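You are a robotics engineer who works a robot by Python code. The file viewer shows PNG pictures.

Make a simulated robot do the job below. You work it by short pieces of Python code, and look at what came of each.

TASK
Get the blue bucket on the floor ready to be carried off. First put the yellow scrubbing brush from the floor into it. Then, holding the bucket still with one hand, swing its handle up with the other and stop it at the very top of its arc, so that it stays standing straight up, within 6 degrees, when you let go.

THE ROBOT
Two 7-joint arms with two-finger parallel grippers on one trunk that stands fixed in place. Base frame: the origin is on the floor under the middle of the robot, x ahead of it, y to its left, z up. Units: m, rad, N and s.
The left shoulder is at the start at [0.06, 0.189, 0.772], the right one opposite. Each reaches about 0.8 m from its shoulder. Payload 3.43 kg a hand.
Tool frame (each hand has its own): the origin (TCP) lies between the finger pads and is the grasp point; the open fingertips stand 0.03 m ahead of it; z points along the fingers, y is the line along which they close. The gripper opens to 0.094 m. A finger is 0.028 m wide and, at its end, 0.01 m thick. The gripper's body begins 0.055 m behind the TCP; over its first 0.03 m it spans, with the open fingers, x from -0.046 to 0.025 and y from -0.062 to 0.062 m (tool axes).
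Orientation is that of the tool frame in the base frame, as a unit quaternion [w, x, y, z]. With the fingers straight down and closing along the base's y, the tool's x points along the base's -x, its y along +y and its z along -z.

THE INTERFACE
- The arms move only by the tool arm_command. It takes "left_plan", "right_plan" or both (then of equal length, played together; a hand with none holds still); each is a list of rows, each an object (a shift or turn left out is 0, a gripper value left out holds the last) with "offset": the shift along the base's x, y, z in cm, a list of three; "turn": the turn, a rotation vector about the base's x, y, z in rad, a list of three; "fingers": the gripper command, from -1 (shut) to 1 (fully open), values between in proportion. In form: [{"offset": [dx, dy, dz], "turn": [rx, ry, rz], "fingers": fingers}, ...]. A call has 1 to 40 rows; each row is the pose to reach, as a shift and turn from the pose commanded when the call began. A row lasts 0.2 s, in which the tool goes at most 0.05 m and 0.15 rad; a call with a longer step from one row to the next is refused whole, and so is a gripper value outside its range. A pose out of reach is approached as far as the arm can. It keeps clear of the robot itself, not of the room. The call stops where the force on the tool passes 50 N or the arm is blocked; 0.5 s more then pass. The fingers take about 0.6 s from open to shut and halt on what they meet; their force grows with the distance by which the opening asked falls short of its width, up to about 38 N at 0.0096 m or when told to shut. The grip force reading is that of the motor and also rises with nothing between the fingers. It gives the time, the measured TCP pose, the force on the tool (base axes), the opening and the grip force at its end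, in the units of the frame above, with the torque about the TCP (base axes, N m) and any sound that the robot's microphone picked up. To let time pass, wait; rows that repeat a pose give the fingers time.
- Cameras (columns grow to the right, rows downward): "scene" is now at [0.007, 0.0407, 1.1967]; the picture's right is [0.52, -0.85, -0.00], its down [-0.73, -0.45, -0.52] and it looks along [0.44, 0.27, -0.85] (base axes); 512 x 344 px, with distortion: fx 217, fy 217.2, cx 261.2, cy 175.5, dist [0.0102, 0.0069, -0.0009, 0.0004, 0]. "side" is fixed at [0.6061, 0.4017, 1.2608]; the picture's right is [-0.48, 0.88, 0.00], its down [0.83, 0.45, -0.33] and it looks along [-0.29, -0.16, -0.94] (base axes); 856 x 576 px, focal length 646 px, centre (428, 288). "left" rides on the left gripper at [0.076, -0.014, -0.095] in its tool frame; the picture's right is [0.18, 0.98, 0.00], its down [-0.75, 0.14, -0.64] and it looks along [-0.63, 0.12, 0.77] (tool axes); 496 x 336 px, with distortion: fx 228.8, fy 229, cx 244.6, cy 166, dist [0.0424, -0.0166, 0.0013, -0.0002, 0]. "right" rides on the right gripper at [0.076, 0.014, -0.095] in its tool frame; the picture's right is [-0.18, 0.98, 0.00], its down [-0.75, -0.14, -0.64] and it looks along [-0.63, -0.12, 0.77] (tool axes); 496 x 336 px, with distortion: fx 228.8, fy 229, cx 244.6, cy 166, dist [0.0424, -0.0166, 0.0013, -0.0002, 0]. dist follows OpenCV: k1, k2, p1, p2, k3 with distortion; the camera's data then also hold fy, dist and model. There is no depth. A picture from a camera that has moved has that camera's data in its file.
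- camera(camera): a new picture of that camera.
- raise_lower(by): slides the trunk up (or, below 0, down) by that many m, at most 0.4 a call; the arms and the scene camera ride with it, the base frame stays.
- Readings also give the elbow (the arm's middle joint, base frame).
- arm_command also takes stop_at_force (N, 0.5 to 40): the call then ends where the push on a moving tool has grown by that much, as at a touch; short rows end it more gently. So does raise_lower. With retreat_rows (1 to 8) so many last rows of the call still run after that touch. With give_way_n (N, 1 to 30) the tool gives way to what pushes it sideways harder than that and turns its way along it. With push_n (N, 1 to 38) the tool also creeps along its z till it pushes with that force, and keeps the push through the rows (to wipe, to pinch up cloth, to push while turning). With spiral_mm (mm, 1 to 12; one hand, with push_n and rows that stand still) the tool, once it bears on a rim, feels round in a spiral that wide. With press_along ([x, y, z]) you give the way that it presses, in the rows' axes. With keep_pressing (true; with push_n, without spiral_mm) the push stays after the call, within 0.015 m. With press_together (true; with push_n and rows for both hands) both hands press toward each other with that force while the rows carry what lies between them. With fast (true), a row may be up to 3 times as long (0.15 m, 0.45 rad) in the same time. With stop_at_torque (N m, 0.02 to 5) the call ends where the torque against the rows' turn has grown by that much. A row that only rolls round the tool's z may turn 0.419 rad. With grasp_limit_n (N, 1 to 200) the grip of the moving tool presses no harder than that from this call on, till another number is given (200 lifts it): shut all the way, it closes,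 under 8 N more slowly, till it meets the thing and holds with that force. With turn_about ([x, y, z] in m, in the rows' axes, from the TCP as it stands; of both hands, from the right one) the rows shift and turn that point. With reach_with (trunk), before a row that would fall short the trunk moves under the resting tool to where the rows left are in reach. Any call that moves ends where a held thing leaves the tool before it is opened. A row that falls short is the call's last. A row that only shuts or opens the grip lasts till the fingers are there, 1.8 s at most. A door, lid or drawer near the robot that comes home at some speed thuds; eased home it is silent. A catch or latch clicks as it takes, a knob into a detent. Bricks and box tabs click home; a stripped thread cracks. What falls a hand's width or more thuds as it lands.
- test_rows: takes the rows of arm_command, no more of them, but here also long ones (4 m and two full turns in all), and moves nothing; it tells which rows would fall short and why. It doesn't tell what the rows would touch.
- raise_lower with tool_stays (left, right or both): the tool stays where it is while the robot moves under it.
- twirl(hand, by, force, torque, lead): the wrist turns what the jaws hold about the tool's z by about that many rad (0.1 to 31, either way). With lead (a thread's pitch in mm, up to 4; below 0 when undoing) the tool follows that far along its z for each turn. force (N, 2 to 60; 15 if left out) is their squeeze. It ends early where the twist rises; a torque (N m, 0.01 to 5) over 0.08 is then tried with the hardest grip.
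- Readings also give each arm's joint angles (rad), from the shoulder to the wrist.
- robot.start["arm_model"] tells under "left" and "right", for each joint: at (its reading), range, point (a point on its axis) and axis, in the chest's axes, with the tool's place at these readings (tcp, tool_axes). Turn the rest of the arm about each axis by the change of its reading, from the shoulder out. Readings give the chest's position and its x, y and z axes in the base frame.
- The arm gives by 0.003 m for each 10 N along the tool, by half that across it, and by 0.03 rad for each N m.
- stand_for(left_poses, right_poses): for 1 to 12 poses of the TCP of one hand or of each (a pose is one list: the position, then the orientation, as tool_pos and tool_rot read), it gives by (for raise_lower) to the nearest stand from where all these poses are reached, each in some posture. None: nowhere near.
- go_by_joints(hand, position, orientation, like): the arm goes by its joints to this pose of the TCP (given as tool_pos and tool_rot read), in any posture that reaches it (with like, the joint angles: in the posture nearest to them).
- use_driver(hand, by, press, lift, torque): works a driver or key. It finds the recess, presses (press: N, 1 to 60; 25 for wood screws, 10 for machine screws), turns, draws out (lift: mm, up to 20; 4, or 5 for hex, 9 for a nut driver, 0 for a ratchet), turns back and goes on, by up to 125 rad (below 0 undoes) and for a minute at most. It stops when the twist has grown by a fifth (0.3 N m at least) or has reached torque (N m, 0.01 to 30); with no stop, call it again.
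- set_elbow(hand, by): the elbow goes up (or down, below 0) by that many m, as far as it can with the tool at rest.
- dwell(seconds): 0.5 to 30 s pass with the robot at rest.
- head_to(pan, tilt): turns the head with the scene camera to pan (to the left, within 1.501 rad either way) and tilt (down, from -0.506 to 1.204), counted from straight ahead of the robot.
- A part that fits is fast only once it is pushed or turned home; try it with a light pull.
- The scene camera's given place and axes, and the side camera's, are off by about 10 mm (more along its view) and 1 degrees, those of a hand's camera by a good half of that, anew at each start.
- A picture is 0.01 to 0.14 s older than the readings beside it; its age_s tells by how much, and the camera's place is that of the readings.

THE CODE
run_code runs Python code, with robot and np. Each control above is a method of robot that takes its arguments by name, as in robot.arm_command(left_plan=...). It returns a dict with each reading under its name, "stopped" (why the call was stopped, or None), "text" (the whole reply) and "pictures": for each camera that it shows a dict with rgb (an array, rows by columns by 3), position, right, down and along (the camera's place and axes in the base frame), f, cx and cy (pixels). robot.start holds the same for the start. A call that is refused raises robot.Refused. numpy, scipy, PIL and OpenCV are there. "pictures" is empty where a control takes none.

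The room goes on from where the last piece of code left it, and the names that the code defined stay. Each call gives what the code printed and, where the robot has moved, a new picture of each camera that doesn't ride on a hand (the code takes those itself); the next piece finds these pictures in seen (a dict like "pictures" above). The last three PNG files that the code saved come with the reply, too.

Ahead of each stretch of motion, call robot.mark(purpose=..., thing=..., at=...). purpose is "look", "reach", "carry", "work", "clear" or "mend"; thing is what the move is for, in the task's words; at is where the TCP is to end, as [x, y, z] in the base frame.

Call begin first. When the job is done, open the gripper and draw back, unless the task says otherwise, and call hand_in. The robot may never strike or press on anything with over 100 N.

Request:
begin()

```text
The code runs in /workdir/runs/start0.
t: 0.0
left_tool_pos: [0.3979, 0.3078, 0.5928]
left_tool_rot: [-0.001, 0.0, 1.0, 0.0]
left_ft_force: [0.8, 0.3, -0.1]
left_wrist_torque: [0.01, -0.01, 0.01]
left_finger_gap: 0.0939
left_grip_force: 0.2
left_joint angles: [0.337, 0.344, 0.405, 1.852, 0.0, 0.539, -0.339]
left_elbow: [0.2376, 0.2491, 1.011]
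right_tool_pos: [0.5103, -0.085, 0.5527]
right_tool_rot: [-0.001, 0.0, 1.0, 0.0]
right_ft_force: [-0.7, 0.6, -0.3]
right_wrist_torque: [-0.01, 0.04, 0.0]
right_finger_gap: 0.0944
right_grip_force: 0.1
right_joint angles: [-0.225, 0.73, 0.29, 1.421, 0.0, 0.702, 0.227]
right_elbow: [0.3126, -0.13, 0.9453]
trunk travel left (down, up): [-0.344, 0.646]
chest position: [0.0012, 0.0007, 0.7717]
chest axes: [[1.0, -0.0002, -0.0019], [0.0002, 1.0, -0.0007], [0.0019, 0.0007, 1.0]]
head pan, tilt: [0.553, 1.025]
at 0 s; pictures: scene, side
```

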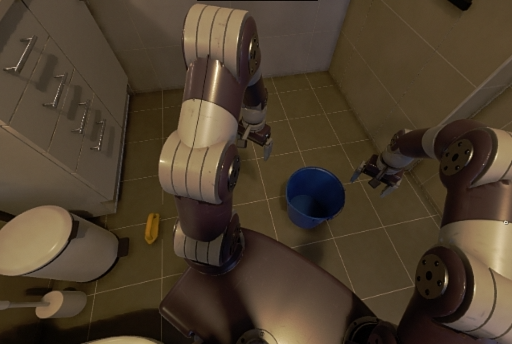

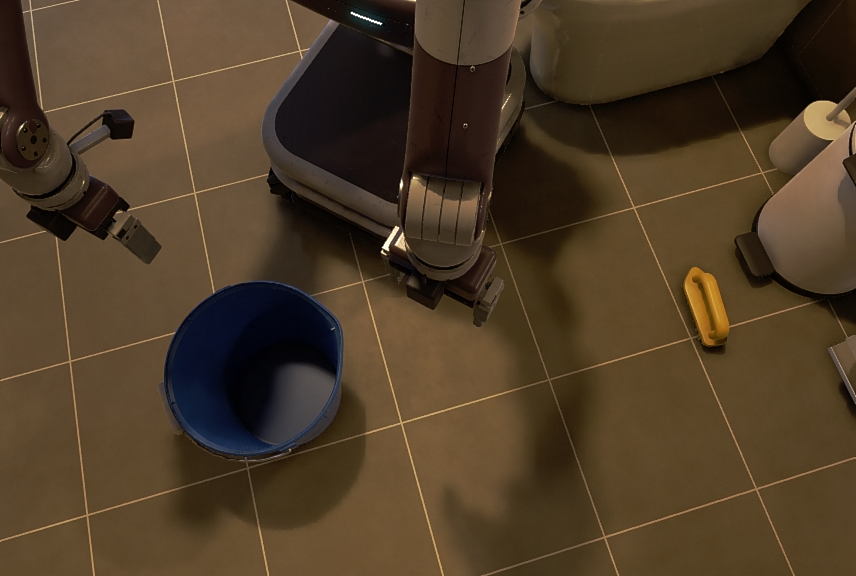

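```python
import numpy as np, cv2
from PIL import Image
print(robot.start.keys())
for k,v in robot.start.items():
    if k not in('pictures','text'): print(k,v)
P=robot.start['pictures']
for k,v in P.items(): print(k,{a:b for a,b in v.items() if a!='rgb'})
def crop(p,box,s,name):
    im=Image.fromarray(p['rgb']).crop(box); im=im.resize((im.width*s,im.height*s),Image.BICUBIC); im.save(name)
crop(P['side'],(130,250,380,500),4,'a.png')
L=robot.camera(camera='left'); R=robot.camera(camera='right')
print(L.keys())
pl=L['pictures']['left']; pr=R['pictures']['right']
Image.fromarray(np.vstack([pl['rgb'],pr['rgb']])).resize((992,1344),Image.BICUBIC).save('b.png')
crop(P['scene'],(260,140,370,250),8,'c.png')
```

```text
dict_keys(['stopped', 'text', 't', 'left_tool_pos', 'left_tool_rot', 'left_ft_force', 'left_wrist_torque', 'left_finger_gap', 'left_grip_force', 'left_joint angles', 'left_elbow', 'right_tool_pos', 'right_tool_rot', 'right_ft_force', 'right_wrist_torque', 'right_finger_gap', 'right_grip_force', 'right_joint angles', 'right_elbow', 'trunk travel left (down, up)', 'chest position', 'chest axes', 'head pan, tilt', 'pictures', 'arm_model'])
stopped None
t 0.0
left_tool_pos [0.3979, 0.3078, 0.5928]
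left_tool_rot [-0.001, 0.0, 1.0, 0.0]
left_ft_force [0.8, 0.3, -0.1]
left_wrist_torque [0.01, -0.01, 0.01]
left_finger_gap 0.0939
left_grip_force 0.2
left_joint angles [0.337, 0.344, 0.405, 1.852, 0.0, 0.539, -0.339]
left_elbow [0.2376, 0.2491, 1.011]
right_tool_pos [0.5103, -0.085, 0.5527]
right_tool_rot [-0.001, 0.0, 1.0, 0.0]
right_ft_force [-0.7, 0.6, -0.3]
right_wrist_torque [-0.01, 0.04, 0.0]
right_finger_gap 0.0944
right_grip_force 0.1
right_joint angles [-0.225, 0.73, 0.29, 1.421, 0.0, 0.702, 0.227]
right_elbow [0.3126, -0.13, 0.9453]
trunk travel left (down, up) [-0.344, 0.646]
chest position [0.0012, 0.0007, 0.7717]
chest axes [[1.0, -0.0002, -0.0019], [0.0002, 1.0, -0.0007], [0.0019, 0.0007, 1.0]]
head pan, tilt [0.553, 1.025]
arm_model {'left': {'at': [0.33737, 0.34418, 0.40579, 1.85092, 0.00035, 0.54, -0.3379], 'range': [[-2.25147, 2.25147], [-0.31416, 2.70526], [-0.45379, 1.65806], [0.03491, 2.56563], [-2.86234, 2.86234], [-2.00713, 0.95993], [-3.00197, 3.00197]], 'point': [[0.0587, 0.1884, -0.0994], [0.0585, 0.1883, 0.0006], [0.1088, 0.2059, 0.1502], [0.2347, 0.2501, 0.243], [0.3049, 0.2747, 0.1868], [0.3945, 0.3062, 0.0293], [0.3947, 0.3062, -0.0407]], 'axis': [[-0.0019, -0.0007, 1.0], [-0.331, 0.9436, 0.0], [-0.331, 0.9436, 0.0], [-0.331, 0.9436, 0.0], [-0.4874, -0.171, 0.8563], [-0.3313, 0.9435, -0.0002], [-0.0027, -0.0008, 1.0]], 'slides': [False, False, False, False, False, False, False], 'tcp': [0.3951, 0.3063, -0.1757], 'tool_axes': [[-1.0, 0.0003, -0.0027], [0.0002, 1.0, 0.0008], [0.0027, 0.0008, -1.0]]}, 'right': {'at': [-0.22567, 0.72955, 0.29007, 1.42, -0.00035, 0.70092, 0.22619], 'range': [[-2.25147, 2.25147], [-0.31416, 2.70526], [-0.45379, 1.65806], [0.03491, 2.56563], [-2.86234, 2.86234], [-2.00713, 0.95993], [-3.00197, 3.00197]], 'point': [[0.0587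, -0.1893, -0.0996], [0.0585, -0.1893, 0.0004], [0.1615, -0.1658, 0.119], [0.3109, -0.1315, 0.1728], [0.3912, -0.113, 0.1293], [0.5072, -0.0864, -0.0109], [0.5074, -0.0863, -0.0809]], 'axis': [[0.0019, 0.0007, -1.0], [-0.2237, 0.9747, 0.0002], [-0.2237, 0.9747, 0.0002], [-0.2237, 0.9747, 0.0002], [0.6307, 0.1449, -0.7624], [-0.224, 0.9746, 0.0], [0.0028, 0.0006, -1.0]], 'slides': [False, False, False, False, False, False, False], 'tcp': [0.5078, -0.0862, -0.2159], 'tool_axes': [[-1.0, 0.0002, -0.0028], [0.0002, 1.0, 0.0006], [0.0028, 0.0006, -1.0]]}}
scene {'position': array([0.007 , 0.0407, 1.1967]), 'right': array([ 5.247e-01, -8.513e-01, -4.000e-04]), 'down': array([-0.728 , -0.4485, -0.5186]), 'along': array([ 0.4413,  0.2724, -0.855 ]), 'f': 217.0, 'cx': 261.2, 'cy': 175.5, 'fy': 217.2, 'dist': array([ 0.0102,  0.0069, -0.0009,  0.0004,  0.    ]), 'model': 'radial', 'age_s': 0.03}
right {'position': array([ 0.4349, -0.0704,  0.6488]), 'right': array([ 1.840e-01,  9.829e-01, -8.000e-04]), 'down': array([ 0.7535, -0.1405,  0.6422]), 'along': array([ 0.6311, -0.1187, -0.7665]), 'f': 228.8, 'cx': 244.6, 'cy': 166.0, 'fy': 229.0, 'dist': array([ 0.0424, -0.0166,  0.0013, -0.0002,  0.    ]), 'model': 'radial', 'age_s': 0.043}
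left {'position': array([0.3211, 0.2921, 0.6885]), 'right': array([-0.1836,  0.983 , -0.0014]), 'down': array([0.7545, 0.1418, 0.6408]), 'along': array([ 0.6301,  0.1167, -0.7677]), 'f': 228.8, 'cx': 244.6, 'cy': 166.0, 'fy': 229.0, 'dist': array([ 0.0424, -0.0166,  0.0013, -0.0002,  0.    ]), 'model': 'radial', 'age_s': 0.052}
side {'position': array([0.6061, 0.4017, 1.2608]), 'right': array([-0.481 ,  0.8767,  0.    ]), 'down': array([ 0.8279,  0.4542, -0.329 ]), 'along': array([-0.2885, -0.1583, -0.9443]), 'f': 646.0, 'cx': 428.0, 'cy': 288.0, 'age_s': 0.056}
dict_keys(['stopped', 'text', 'taken', 'pictures'])
at 0 s; pictures: a.png, b.png, c.png
```

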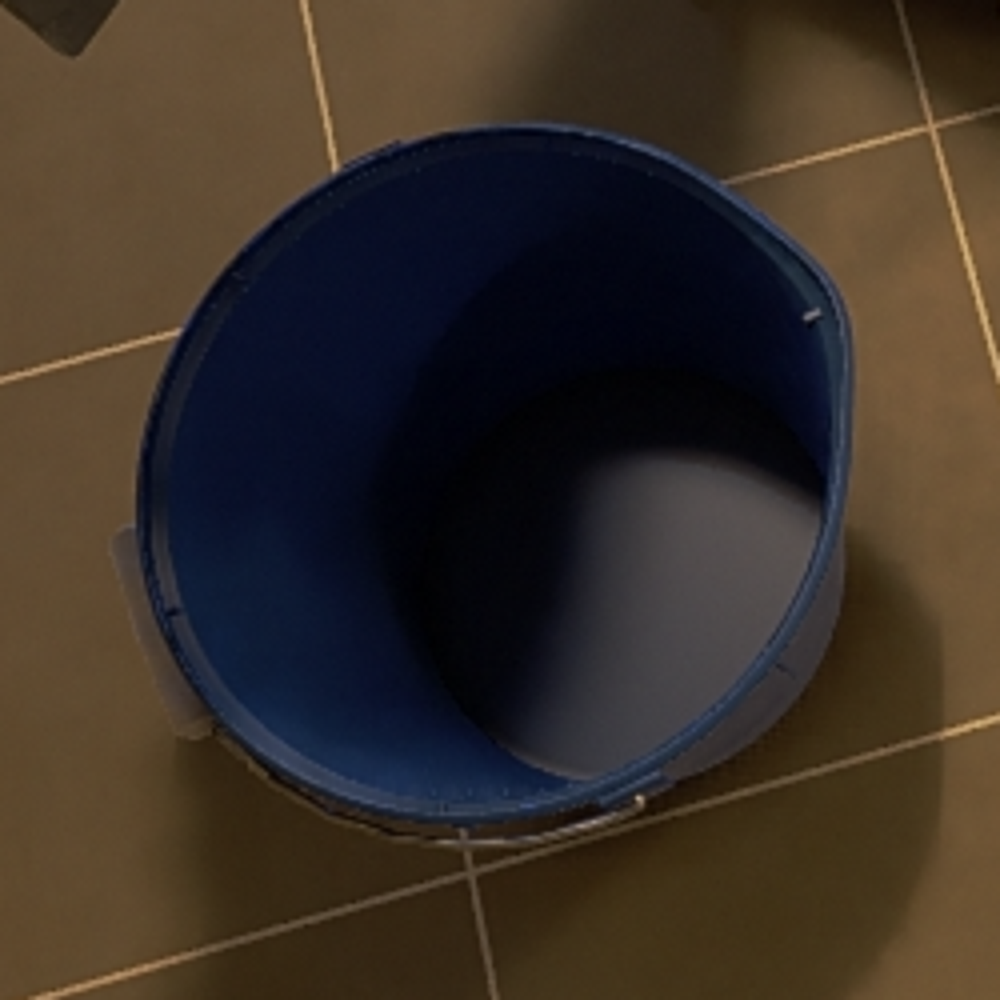

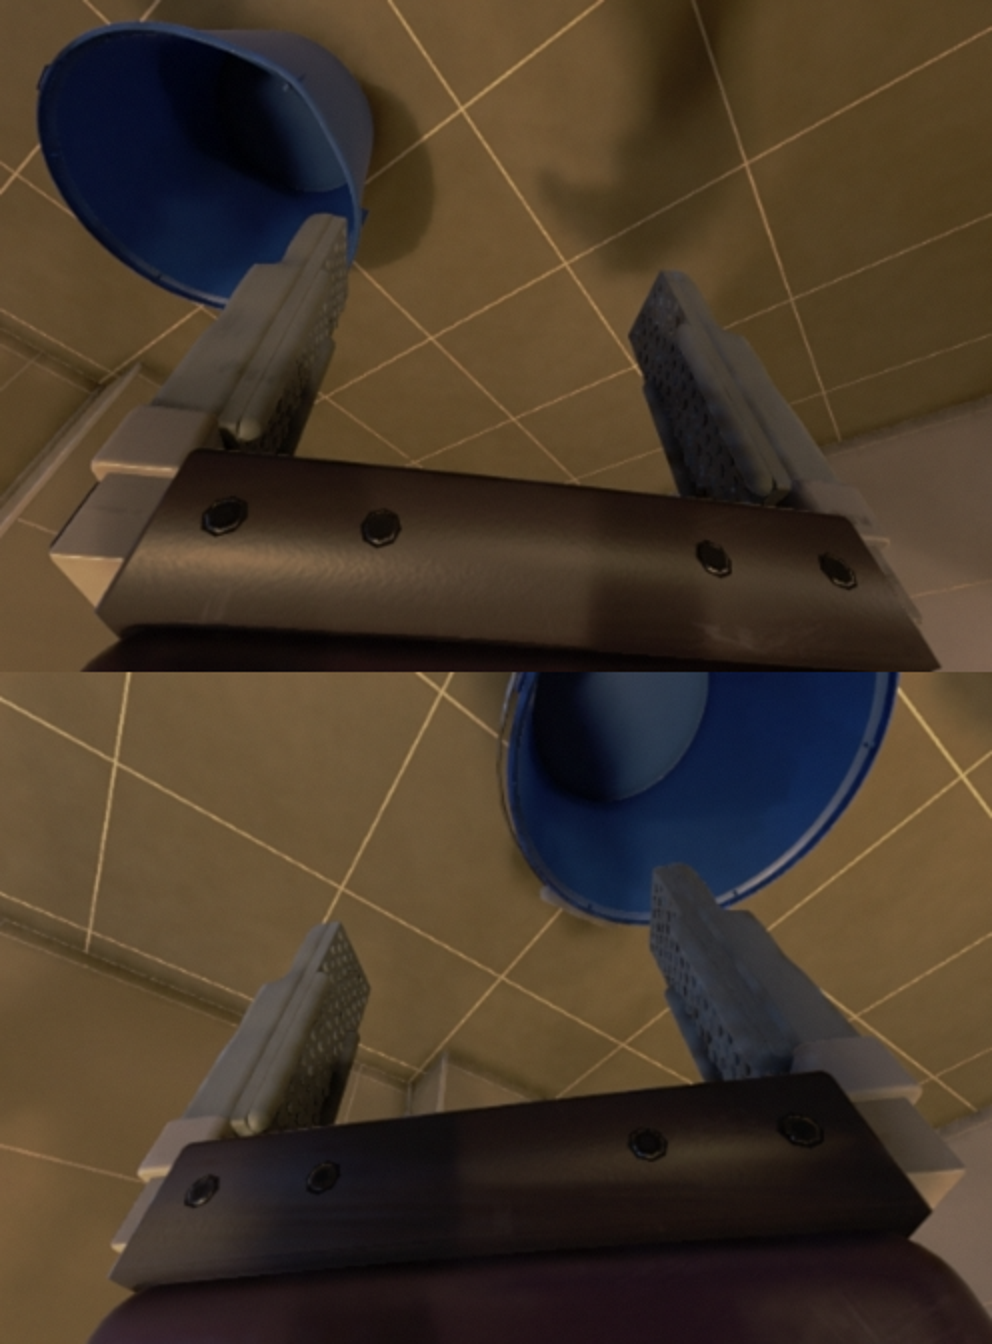

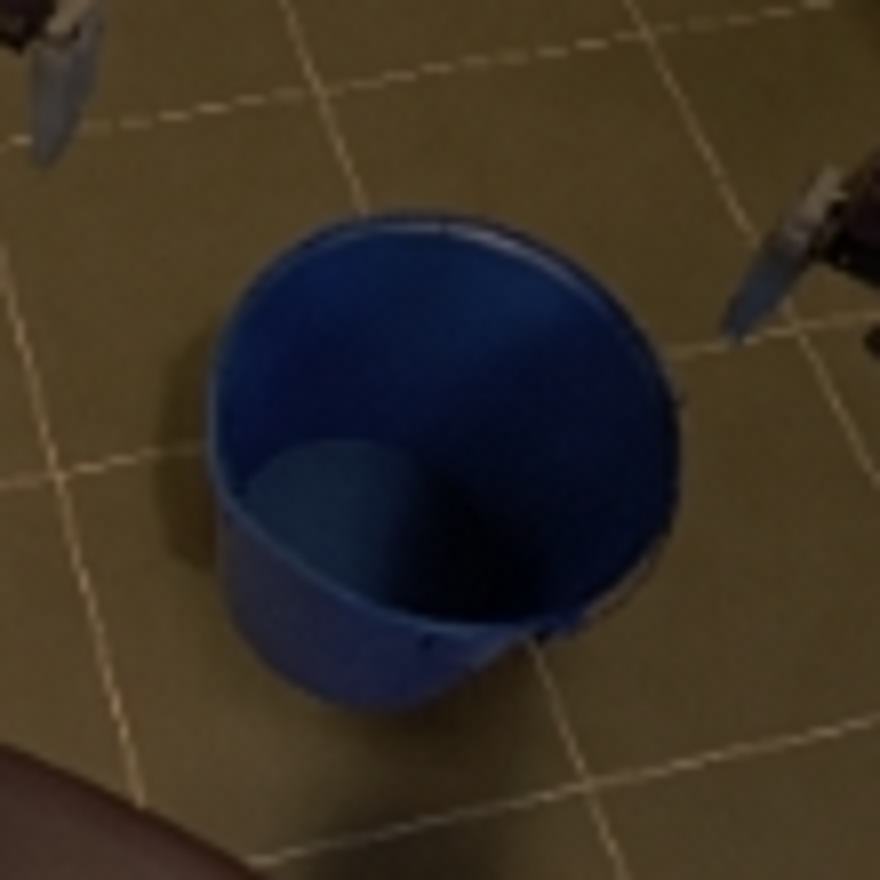

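```python
def ray(p,u,v):
    f=p['f'];fy=p.get('fy',f)
    if 'dist' in p:
        K=np.array([[f,0,p['cx']],[0,fy,p['cy']],[0,0,1.]])
        x,y=cv2.undistortPoints(np.array([[[u,v]]],float),K,np.array(p['dist'],float))[0,0]
    else: x,y=(u-p['cx'])/f,(v-p['cy'])/fy
    d=np.array(p['along'])+x*np.array(p['right'])+y*np.array(p['down'])
    return np.array(p['position']),d/np.linalg.norm(d)
def onz(p,u,v,z=0):
    o,d=ray(p,u,v); return o+d*(z-o[2])/d[2]
def proj(p,X):
    X=np.atleast_2d(X)-np.array(p['position'])
    z=X@np.array(p['along']); x=X@np.array(p['right'])/z; y=X@np.array(p['down'])/z
    if 'dist' in p:
        k1,k2,p1,p2,k3=p['dist']; r2=x*x+y*y; s=1+k1*r2+k2*r2**2+k3*r2**3
        x,y=x*s+2*p1*x*y+p2*(r2+2*x*x), y*s+p1*(r2+2*y*y)+2*p2*x*y
    return np.stack([p['cx']+p['f']*x,p['cy']+p.get('fy',p['f'])*y],1)
def tri(obs):
    A=np.zeros((3,3));b=np.zeros(3)
    for p,u,v in obs:
        o,d=ray(p,u,v);M=np.eye(3)-np.outer(d,d);A+=M;b+=M@o
    X=np.linalg.solve(A,b)
    return X,[np.round(proj(p,X)[0]-[u,v],1) for p,u,v in obs]
def view(p,box,s,name,g=0.55,grid=10,curves=(),pts=()):
    x0,y0,x1,y1=box
    a=(255*(p['rgb'][y0:y1,x0:x1]/255.)**g).astype(np.uint8)
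    a=cv2.resize(a,None,fx=s,fy=s,interpolation=cv2.INTER_CUBIC)
    T=lambda uv:((np.asarray(uv)-[x0,y0]+0.5)*s-0.5)
    if grid:
        for x in range(-(-x0//grid)*grid,x1,grid):
            X=int((x-x0+.5)*s); cv2.line(a,(X,0),(X,8),(255,255,255),1)
            if x%(2*grid)==0: cv2.putText(a,str(x),(X-14,22),0,.42,(255,255,255),1)
        for y in range(-(-y0//grid)*grid,y1,grid):
            Y=int((y-y0+.5)*s); cv2.line(a,(0,Y),(8,Y),(255,255,255),1)
            if y%(2*grid)==0: cv2.putText(a,str(y),(10,Y+4),0,.42,(255,255,255),1)
    cols=[(255,0,0),(0,255,0),(255,255,0),(255,0,255),(0,255,255)]
    for i,c in enumerate(curves):
        for q in T(proj(p,c)):
            if np.all(np.abs(q)<1e4): cv2.circle(a,(int(round(q[0])),int(round(q[1]))),1,cols[i%5],-1)
    for X in pts:
        q=T(proj(p,X))[0]; cv2.drawMarker(a,(int(q[0]),int(q[1])),(255,0,0),cv2.MARKER_CROSS,10,1)
    Image.fromarray(a).save(name); return a
P0=dict(P); P0['left']=pl; P0['right']=pr
view(P0['side'],(640,230,856,380),5,'a.png')
view(P0['side'],(140,260,370,480),5,'b.png')
view(P0['scene'],(0,0,512,344),3,'c.png',grid=20)
print(onz(P0['side'],695,267,0.02),onz(P0['side'],714,345,0.02), onz(P0['scene'],154,214,.02),onz(P0['scene'],150,244,.02))
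print(onz(P0['side'],253,370,0.25),onz(P0['scene'],315,193,0.25))
```

```text
[-0.0773153  0.6532693  0.02     ] [0.05997524 0.745785   0.02      ] [0.07390442 0.80213293 0.02      ] [-0.05738872  0.69511612  0.02      ]
[0.55165894 0.0550744  0.25      ] [0.54809069 0.06750236 0.25      ]
at 0 s; pictures: a.png, b.png, c.png
```

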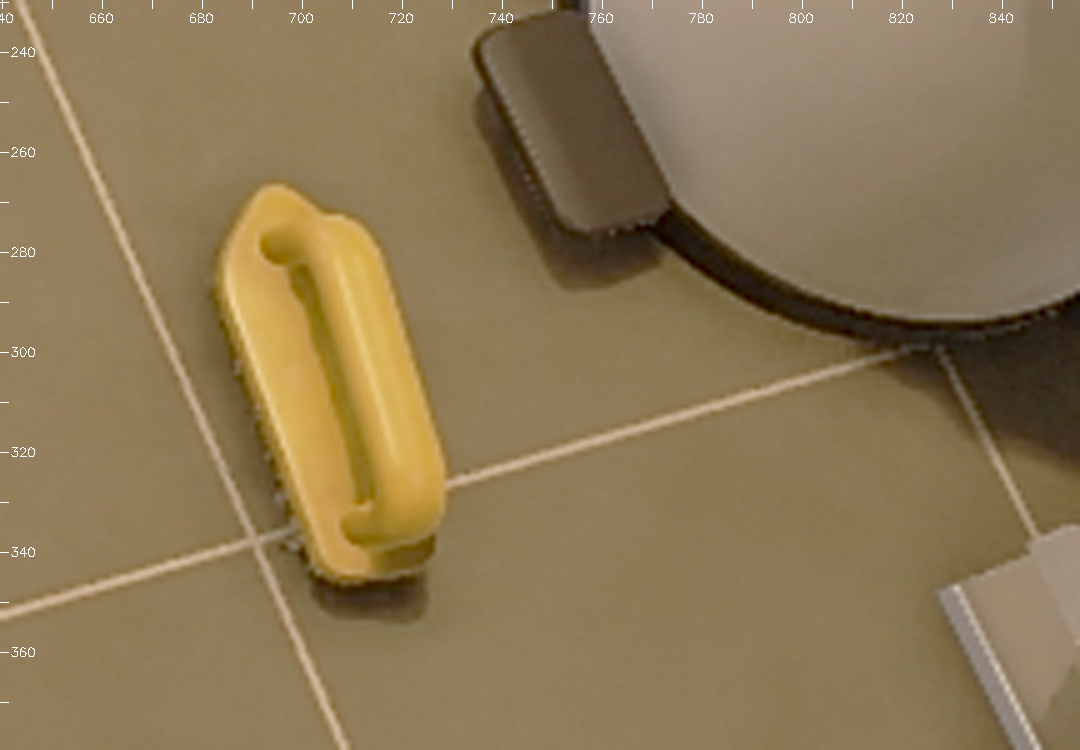

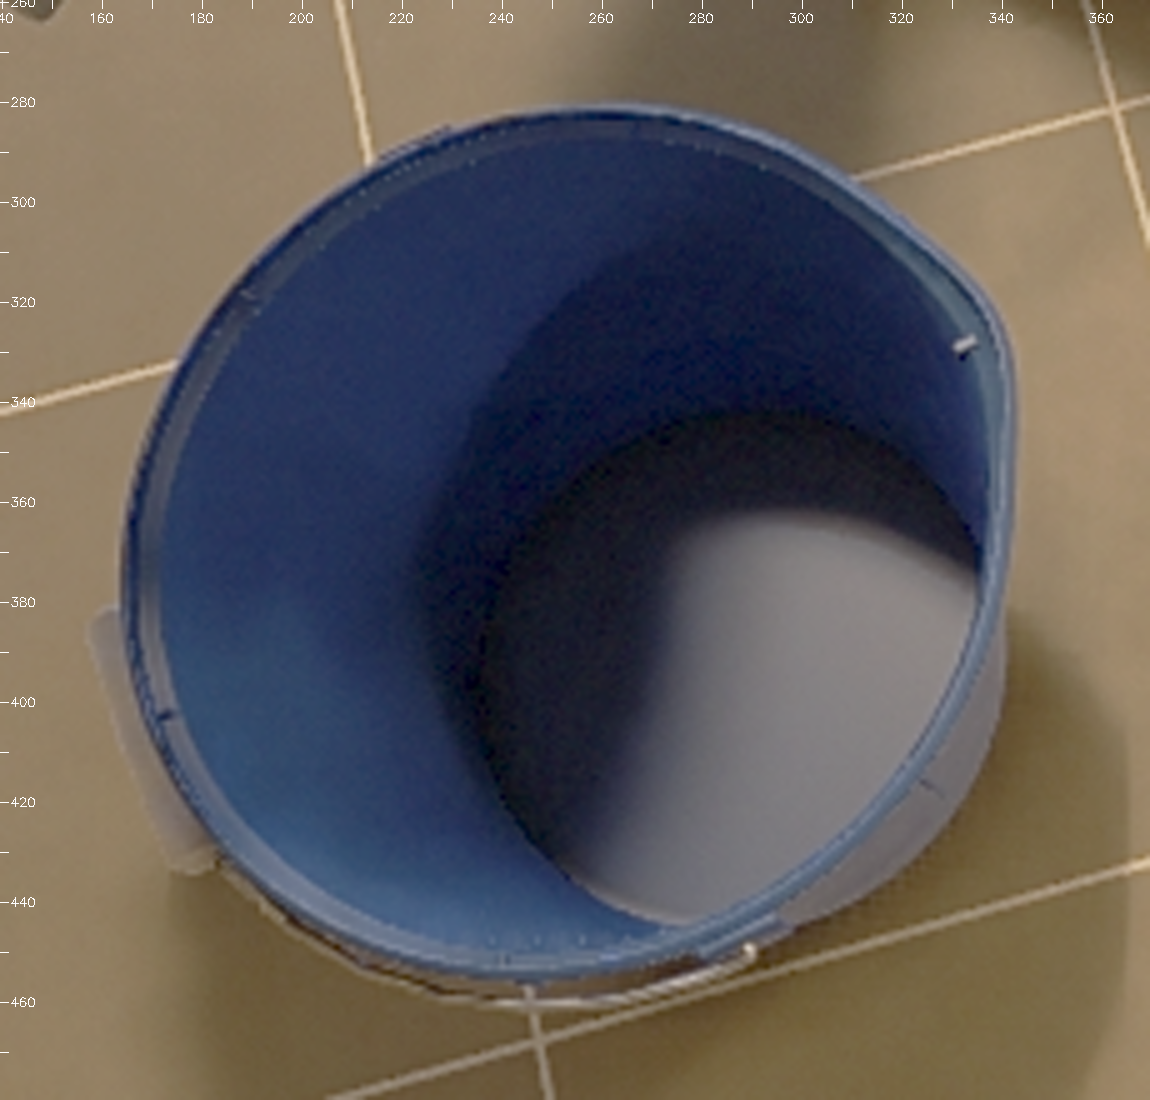

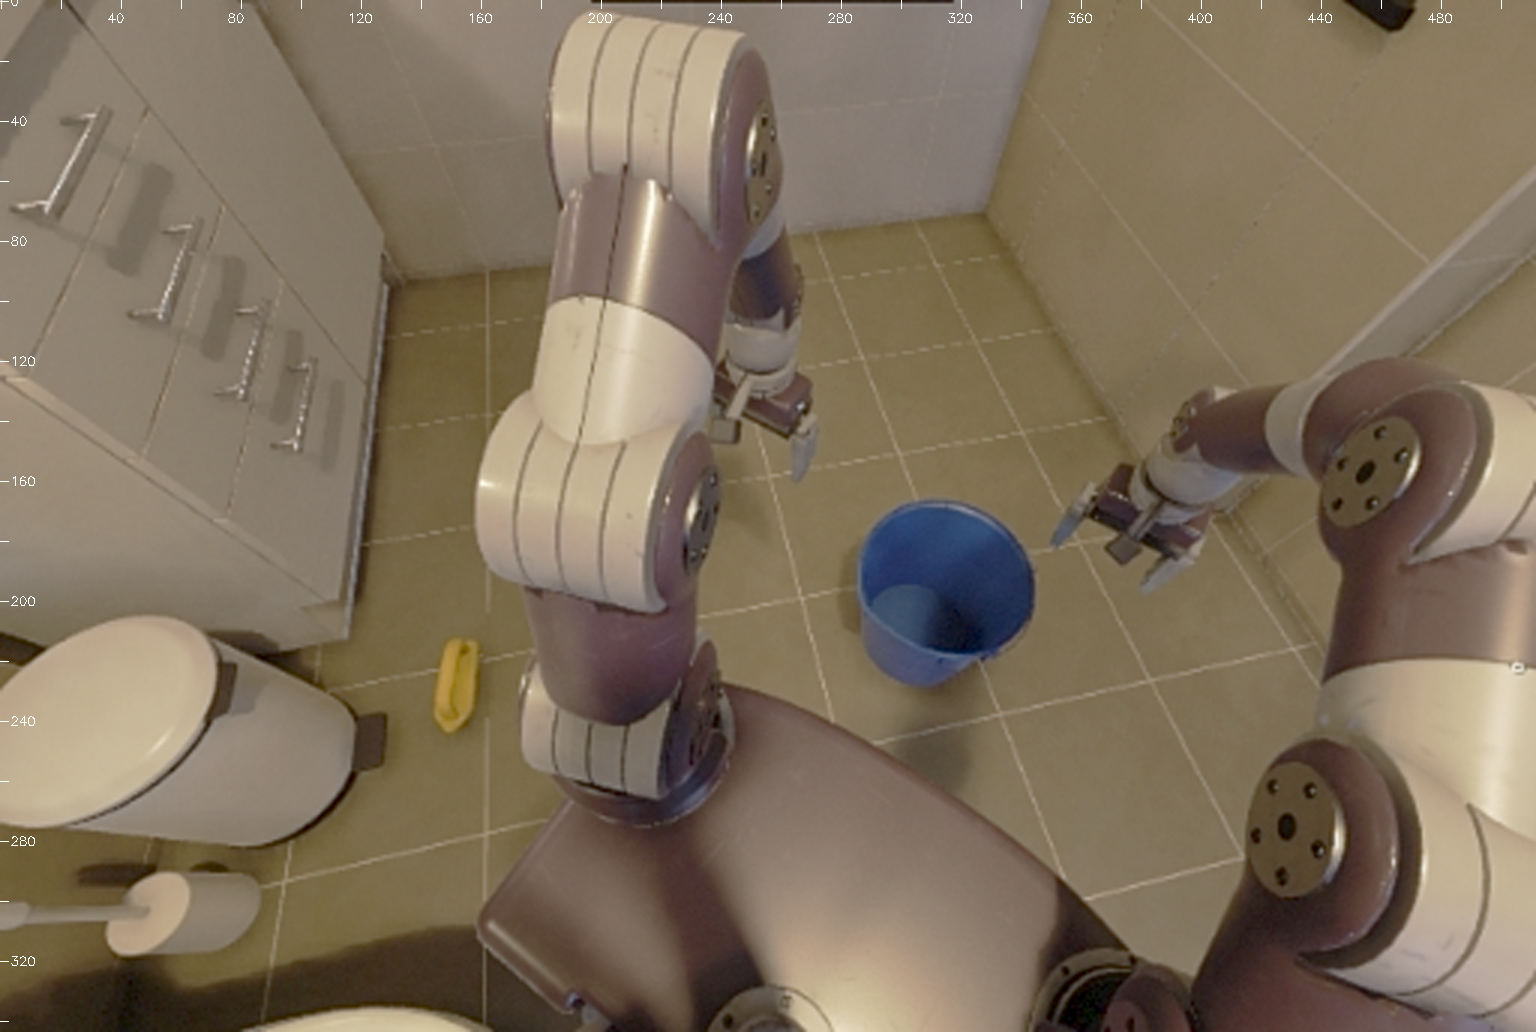

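```python
for uv in [(362,281),(402,423),(549,378),(691,337),(635,207),(247,468),(88,514),(70,360),(194,192),(174,80),(604,537),(756,488)]:
    print('side',uv,onz(P0['side'],*uv)[:2].round(3))
for uv in [(267,195),(300,151),(333,238),(162,278),(95,293),(392,225),(288,119)]:
    print('scene',uv,onz(P0['scene'],*uv)[:2].round(3))
for uv in [(231,54),(283,131),(373,81),(216,169),(396,149)]:
    print('left',uv,onz(P0['left'],*uv)[:2].round(3))
for uv in [(58,45),(171,108),(251,152),(222,9),(481,52)]:
    print('right',uv,onz(P0['right'],*uv)[:2].round(3))
view(P0['side'],(60,170,200,290),7,'a.png')
view(P0['side'],(370,210,520,340),7,'b.png')
view(P0['scene'],(230,110,420,210),7,'c.png')
```

```text
side (362, 281) [0.273 0.063]
side (402, 423) [0.486 0.279]
side (549, 378) [0.271 0.49 ]
side (691, 337) [0.058 0.705]
side (635, 207) [-0.157  0.493]
side (247, 468) [0.7   0.064]
side (88, 514) [ 0.909 -0.147]
side (70, 360) [ 0.696 -0.361]
side (194, 192) [ 0.272 -0.363]
side (174, 80) [ 0.056 -0.575]
side (604, 537) [0.488 0.703]
side (756, 488) [0.273 0.917]
scene (267, 195) [0.525 0.319]
scene (300, 151) [0.934 0.297]
scene (333, 238) [ 0.49  -0.123]
scene (162, 278) [-0.145  0.53 ]
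scene (95, 293) [-0.358  0.756]
scene (392, 225) [ 0.733 -0.377]
scene (288, 119) [1.162 0.512]
left (231, 54) [0.496 0.286]
left (283, 131) [0.706 0.499]
left (373, 81) [0.494 0.71 ]
left (216, 169) [0.922 0.288]
left (396, 149) [0.705 0.923]
right (58, 45) [ 0.491 -0.56 ]
right (171, 108) [ 0.702 -0.348]
right (251, 152) [ 0.91  -0.137]
right (222, 9) [ 0.491 -0.135]
right (481, 52) [0.705 0.494]
at 0 s; pictures: a.png, b.png, c.png
```

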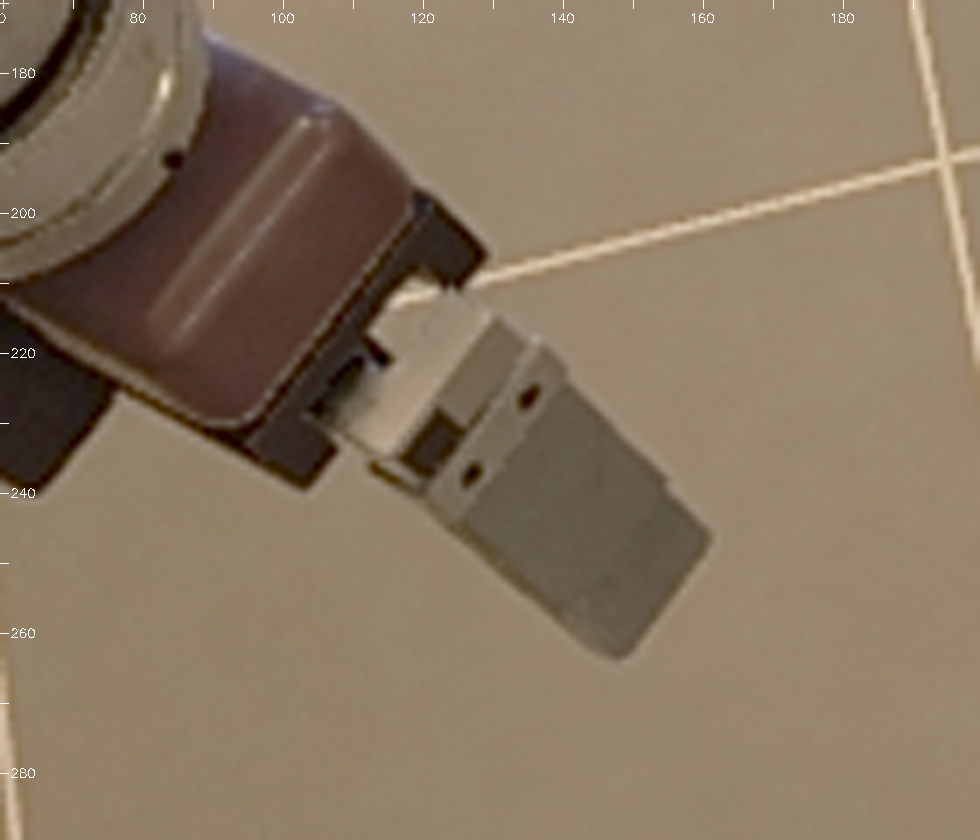

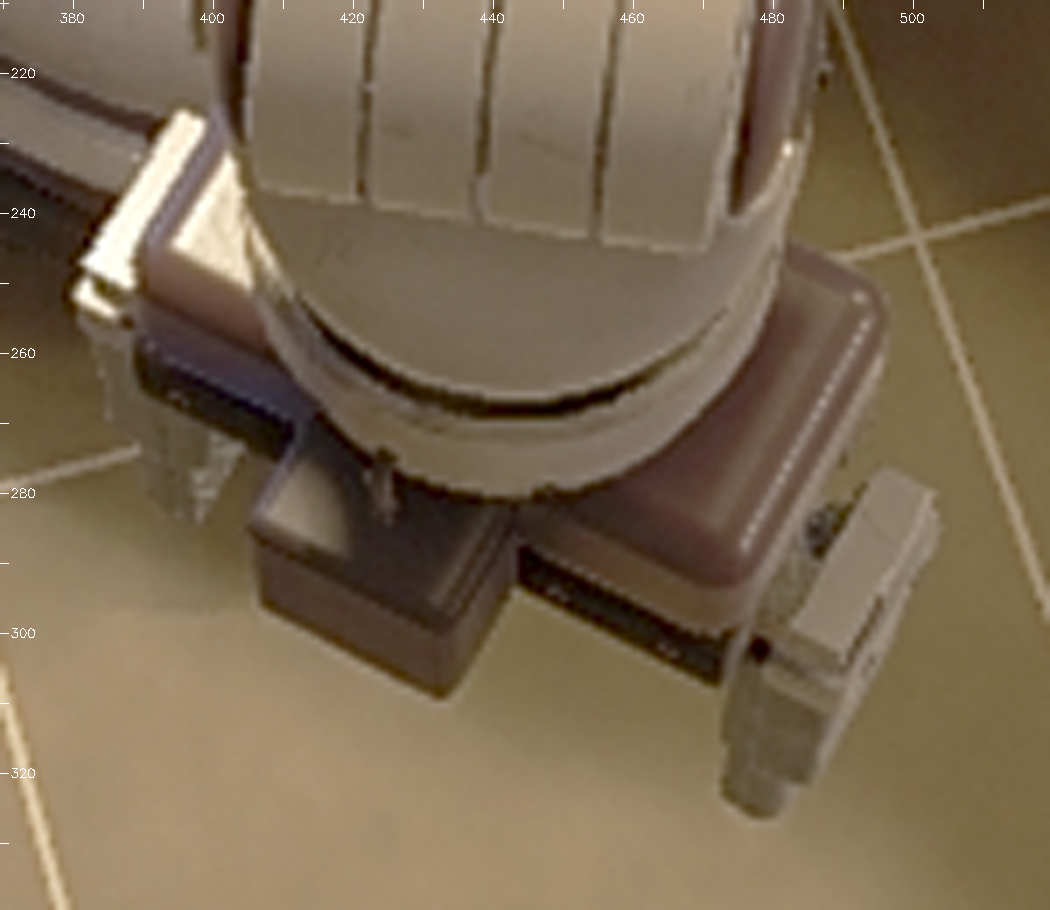

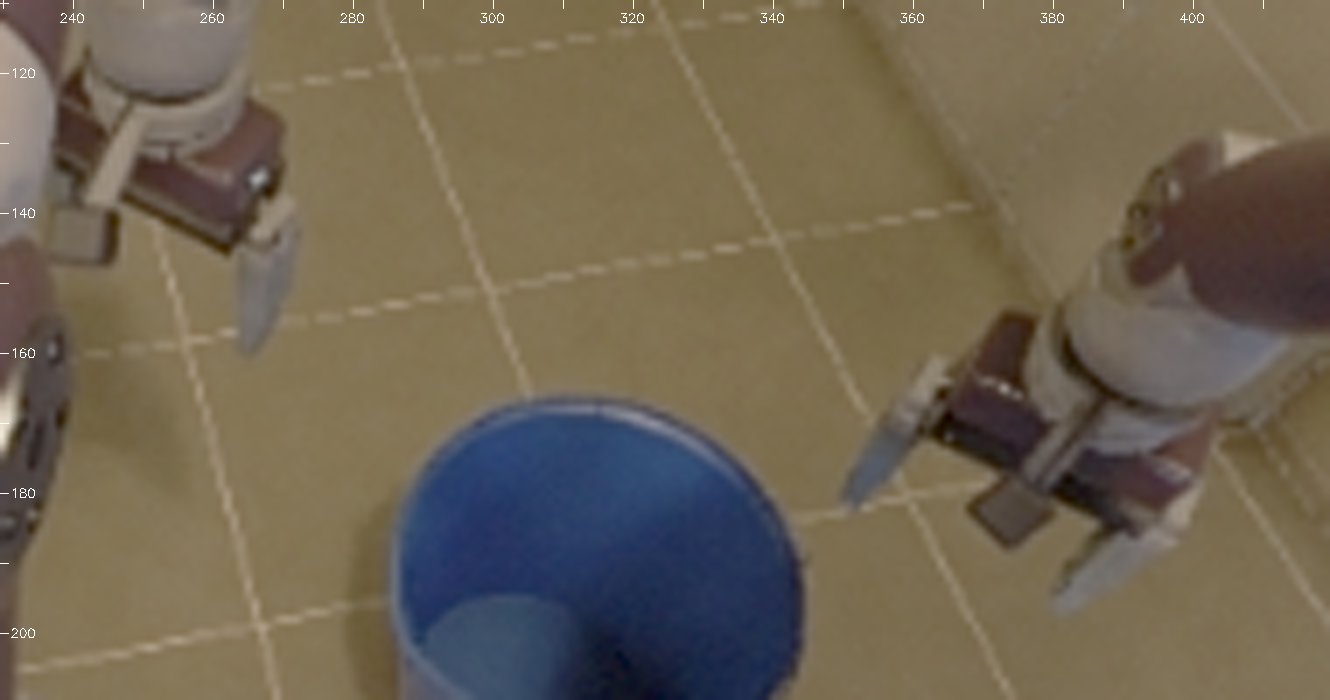

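```python
from scipy.spatial.transform import Rotation as Rot
from scipy.optimize import least_squares
from scipy.ndimage import map_coordinates, gaussian_filter
def corr(p,c):
    q=dict(p); A=np.stack([p['right'],p['down'],p['along']],1)
    U,_,Vt=np.linalg.svd(A); A=U@Vt
    q['position']=np.array(p['position'])+A@c[:3]
    B=A@Rot.from_rotvec(c[3:]).as_matrix()
    q['right'],q['down'],q['along']=B.T
    return q
cams=['side','scene','left','right']
def G(g,i,j):
    i=np.asarray(i,float);j=np.asarray(j,float)
    c,s=np.cos(g[2]),np.sin(g[2])
    return np.stack([g[0]+g[3]*(i*c-j*s),g[1]+g[3]*(i*s+j*c),0*i+0*j],-1)
g0=np.array([0.49,0.283,np.pi/4,0.30])
man={'side':[(362,281),(402,423),(549,378),(691,337),(635,207),(247,468),(88,514),(70,360),(194,192),(174,80),(604,537),(756,488)],
'scene':[(266.5,199),(300,151),(333,238),(162,278),(95,293),(392,225),(287,118.5),(340.5,143.5),(359,180.5)],
'left':[(231,54),(283,131),(373,81),(216,169),(396,149)],'right':[(58,45),(171,108),(251,152),(222,9),(481,52)]}
ptobs=[]
for k,l in man.items():
    for uv in l:
        d=onz(P0[k],*uv)[:2]-g0[:2]; i=round((d[0]+d[1])/2**.5/.3); j=round((-d[0]+d[1])/2**.5/.3)
        ptobs.append((k,P0[k],i,j,np.array(uv)))
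tips=[('side',P0['side'],np.array([.5103,-.085+.057,.5227]),(155,255.5),2.),
      ('scene',P0['scene'],np.array([.5103-.012,-.085+.052,.5227]),(350.8,182),1.),
      ('scene',P0['scene'],np.array([.5103-.012,-.085-.052,.5227]),(381,196.3),1.),
      ('scene',P0['scene'],np.array([.3979-.012,.3078-.052,.5628]),(265,160),1.),
      ('side',P0['side'],np.array([.3979+.012,.3078+.052,.5628]),(476.5,325),2.)]
for k,p,X,uv,s in tips: print(k,proj(p,X),uv)
lineobs=[]
def unpack(x): return x[:4],{k:x[4+6*n:10+6*n] for n,k in enumerate(cams)}
def res(x,usept=True):
    g,C=unpack(x); r=[]
    for k in cams:
        s=1 if k in('side','scene') else .6
        r+=list(C[k][:3]/(np.array([.007,.007,.012])*s))+list(C[k][3:]/(.012*s))
    if usept:
        for k,p,i,j,uv in ptobs: r+=list((proj(corr(p,C[k]),G(g,i,j))[0]-uv)/1.)
    for k,p,X,uv,s in tips: r+=list((proj(corr(p,C[k]),X)[0]-uv)/s)
    for k,p,I,J,UV,N in lineobs:
        e=((proj(corr(p,C[k]),G(g,I,J))-UV)*N).sum(1)
        e=np.sign(e)*np.sqrt(2*0.25*(np.sqrt(1+e*e/0.25)-1))
        r+=list(e/0.7)
    return np.array(r)
x=np.r_[g0,np.zeros(24)]
x=least_squares(res,x).x
def findlines(k,p,x,w=3):
    g,C=unpack(x); q=corr(p,C[k]); im=p['rgb'].astype(float); gr=gaussian_filter(im[...,:2].mean(2),.7); H,W=gr.shape
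    I=[];J=[];UV=[];N=[]
    ts=np.arange(-w-2,w+2.01,.25)
    for a in range(-5,6):
        for b in np.arange(-5,5,.1):
            if abs(b-round(b))<.08: continue
            for (i,j,di,dj) in((a,b,0,.01),(b,a,.01,0)):
                X=G(g,i,j); D=X-q['position']; 
                if D@q['along']<0.5*np.linalg.norm(D) or np.linalg.norm(D)>2: continue
                u=proj(q,X)[0]
                if not(8<u[0]<W-8 and 8<u[1]<H-8): continue
                t=proj(q,G(g,i+di,j+dj))[0]-u; t/=np.linalg.norm(t); n=np.array([-t[1],t[0]])
                pr_=np.mean([map_coordinates(gr,[(u[1]+ts*n[1]+m*t[1]),(u[0]+ts*n[0]+m*t[0])],order=1) for m in(-2,-1,0,1,2)],0)
                m=pr_.argmax(); base=max(pr_[0],pr_[-1])
                col=im[int(u[1]+5*n[1]),int(u[0]+5*n[0])]
                if abs(ts[m])>w or pr_[m]<base*1.12 or abs(pr_[0]-pr_[-1])>.12*base or not(col[2]<.8*col[1] and col[1]>.7*col[0]): continue
                ww=np.clip(pr_-(base+pr_[m])/2,0,None); c=(ww*ts).sum()/ww.sum()
                I.append(i);J.append(j);UV.append(u+c*n);N.append(n)
    return (k,p,np.array(I),np.array(J),np.array(UV),np.array(N))
lineobs=[findlines(k,P0[k],x) for k in cams]
sol=least_squares(lambda x:res(x,False),x); x=sol.x
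g,C=unpack(x); print(g)
sd=np.sqrt(np.diag(np.linalg.inv(sol.jac.T@sol.jac))); print(sd[:4])
for k,p,I,J,UV,N in lineobs:
    e=((proj(corr(p,C[k]),G(g,I,J))-UV)*N).sum(1); print(k,len(e),np.median(abs(e)).round(2),C[k].round(4))
Q0={k:corr(P0[k],C[k]) for k in cams}
view(Q0['left'],(0,0,220,170),6,'a.png')
view(Q0['right'],(230,0,470,150),6,'b.png')
view(Q0['scene'],(130,200,180,255),16,'c.png',grid=5)
```

```text
side [[158.53313987 262.20746959]] (155, 255.5)
scene [[351.47210194 182.48518435]] (350.8, 182)
scene [[380.99736407 196.39938939]] (381, 196.3)
scene [[265.70834754 163.17150615]] (265, 160)
side [[479.54571323 331.0844172 ]] (476.5, 325)
[0.49554065 0.28402191 0.78456237 0.3002909 ]
[0.0014677  0.00143776 0.0034934  0.00081258]
side 230 0.03 [ 0.0082  0.0039  0.0014 -0.0059 -0.0049  0.001 ]
scene 160 0.07 [-0.0054 -0.0001  0.0157 -0.014   0.0153 -0.0222]
left 166 0.05 [-0.0006 -0.0034 -0.0005 -0.0033 -0.0009  0.0037]
right 119 0.05 [-0.0018  0.0004 -0.0031 -0.009   0.0023 -0.0002]
at 0 s; pictures: a.png, b.png, c.png
```

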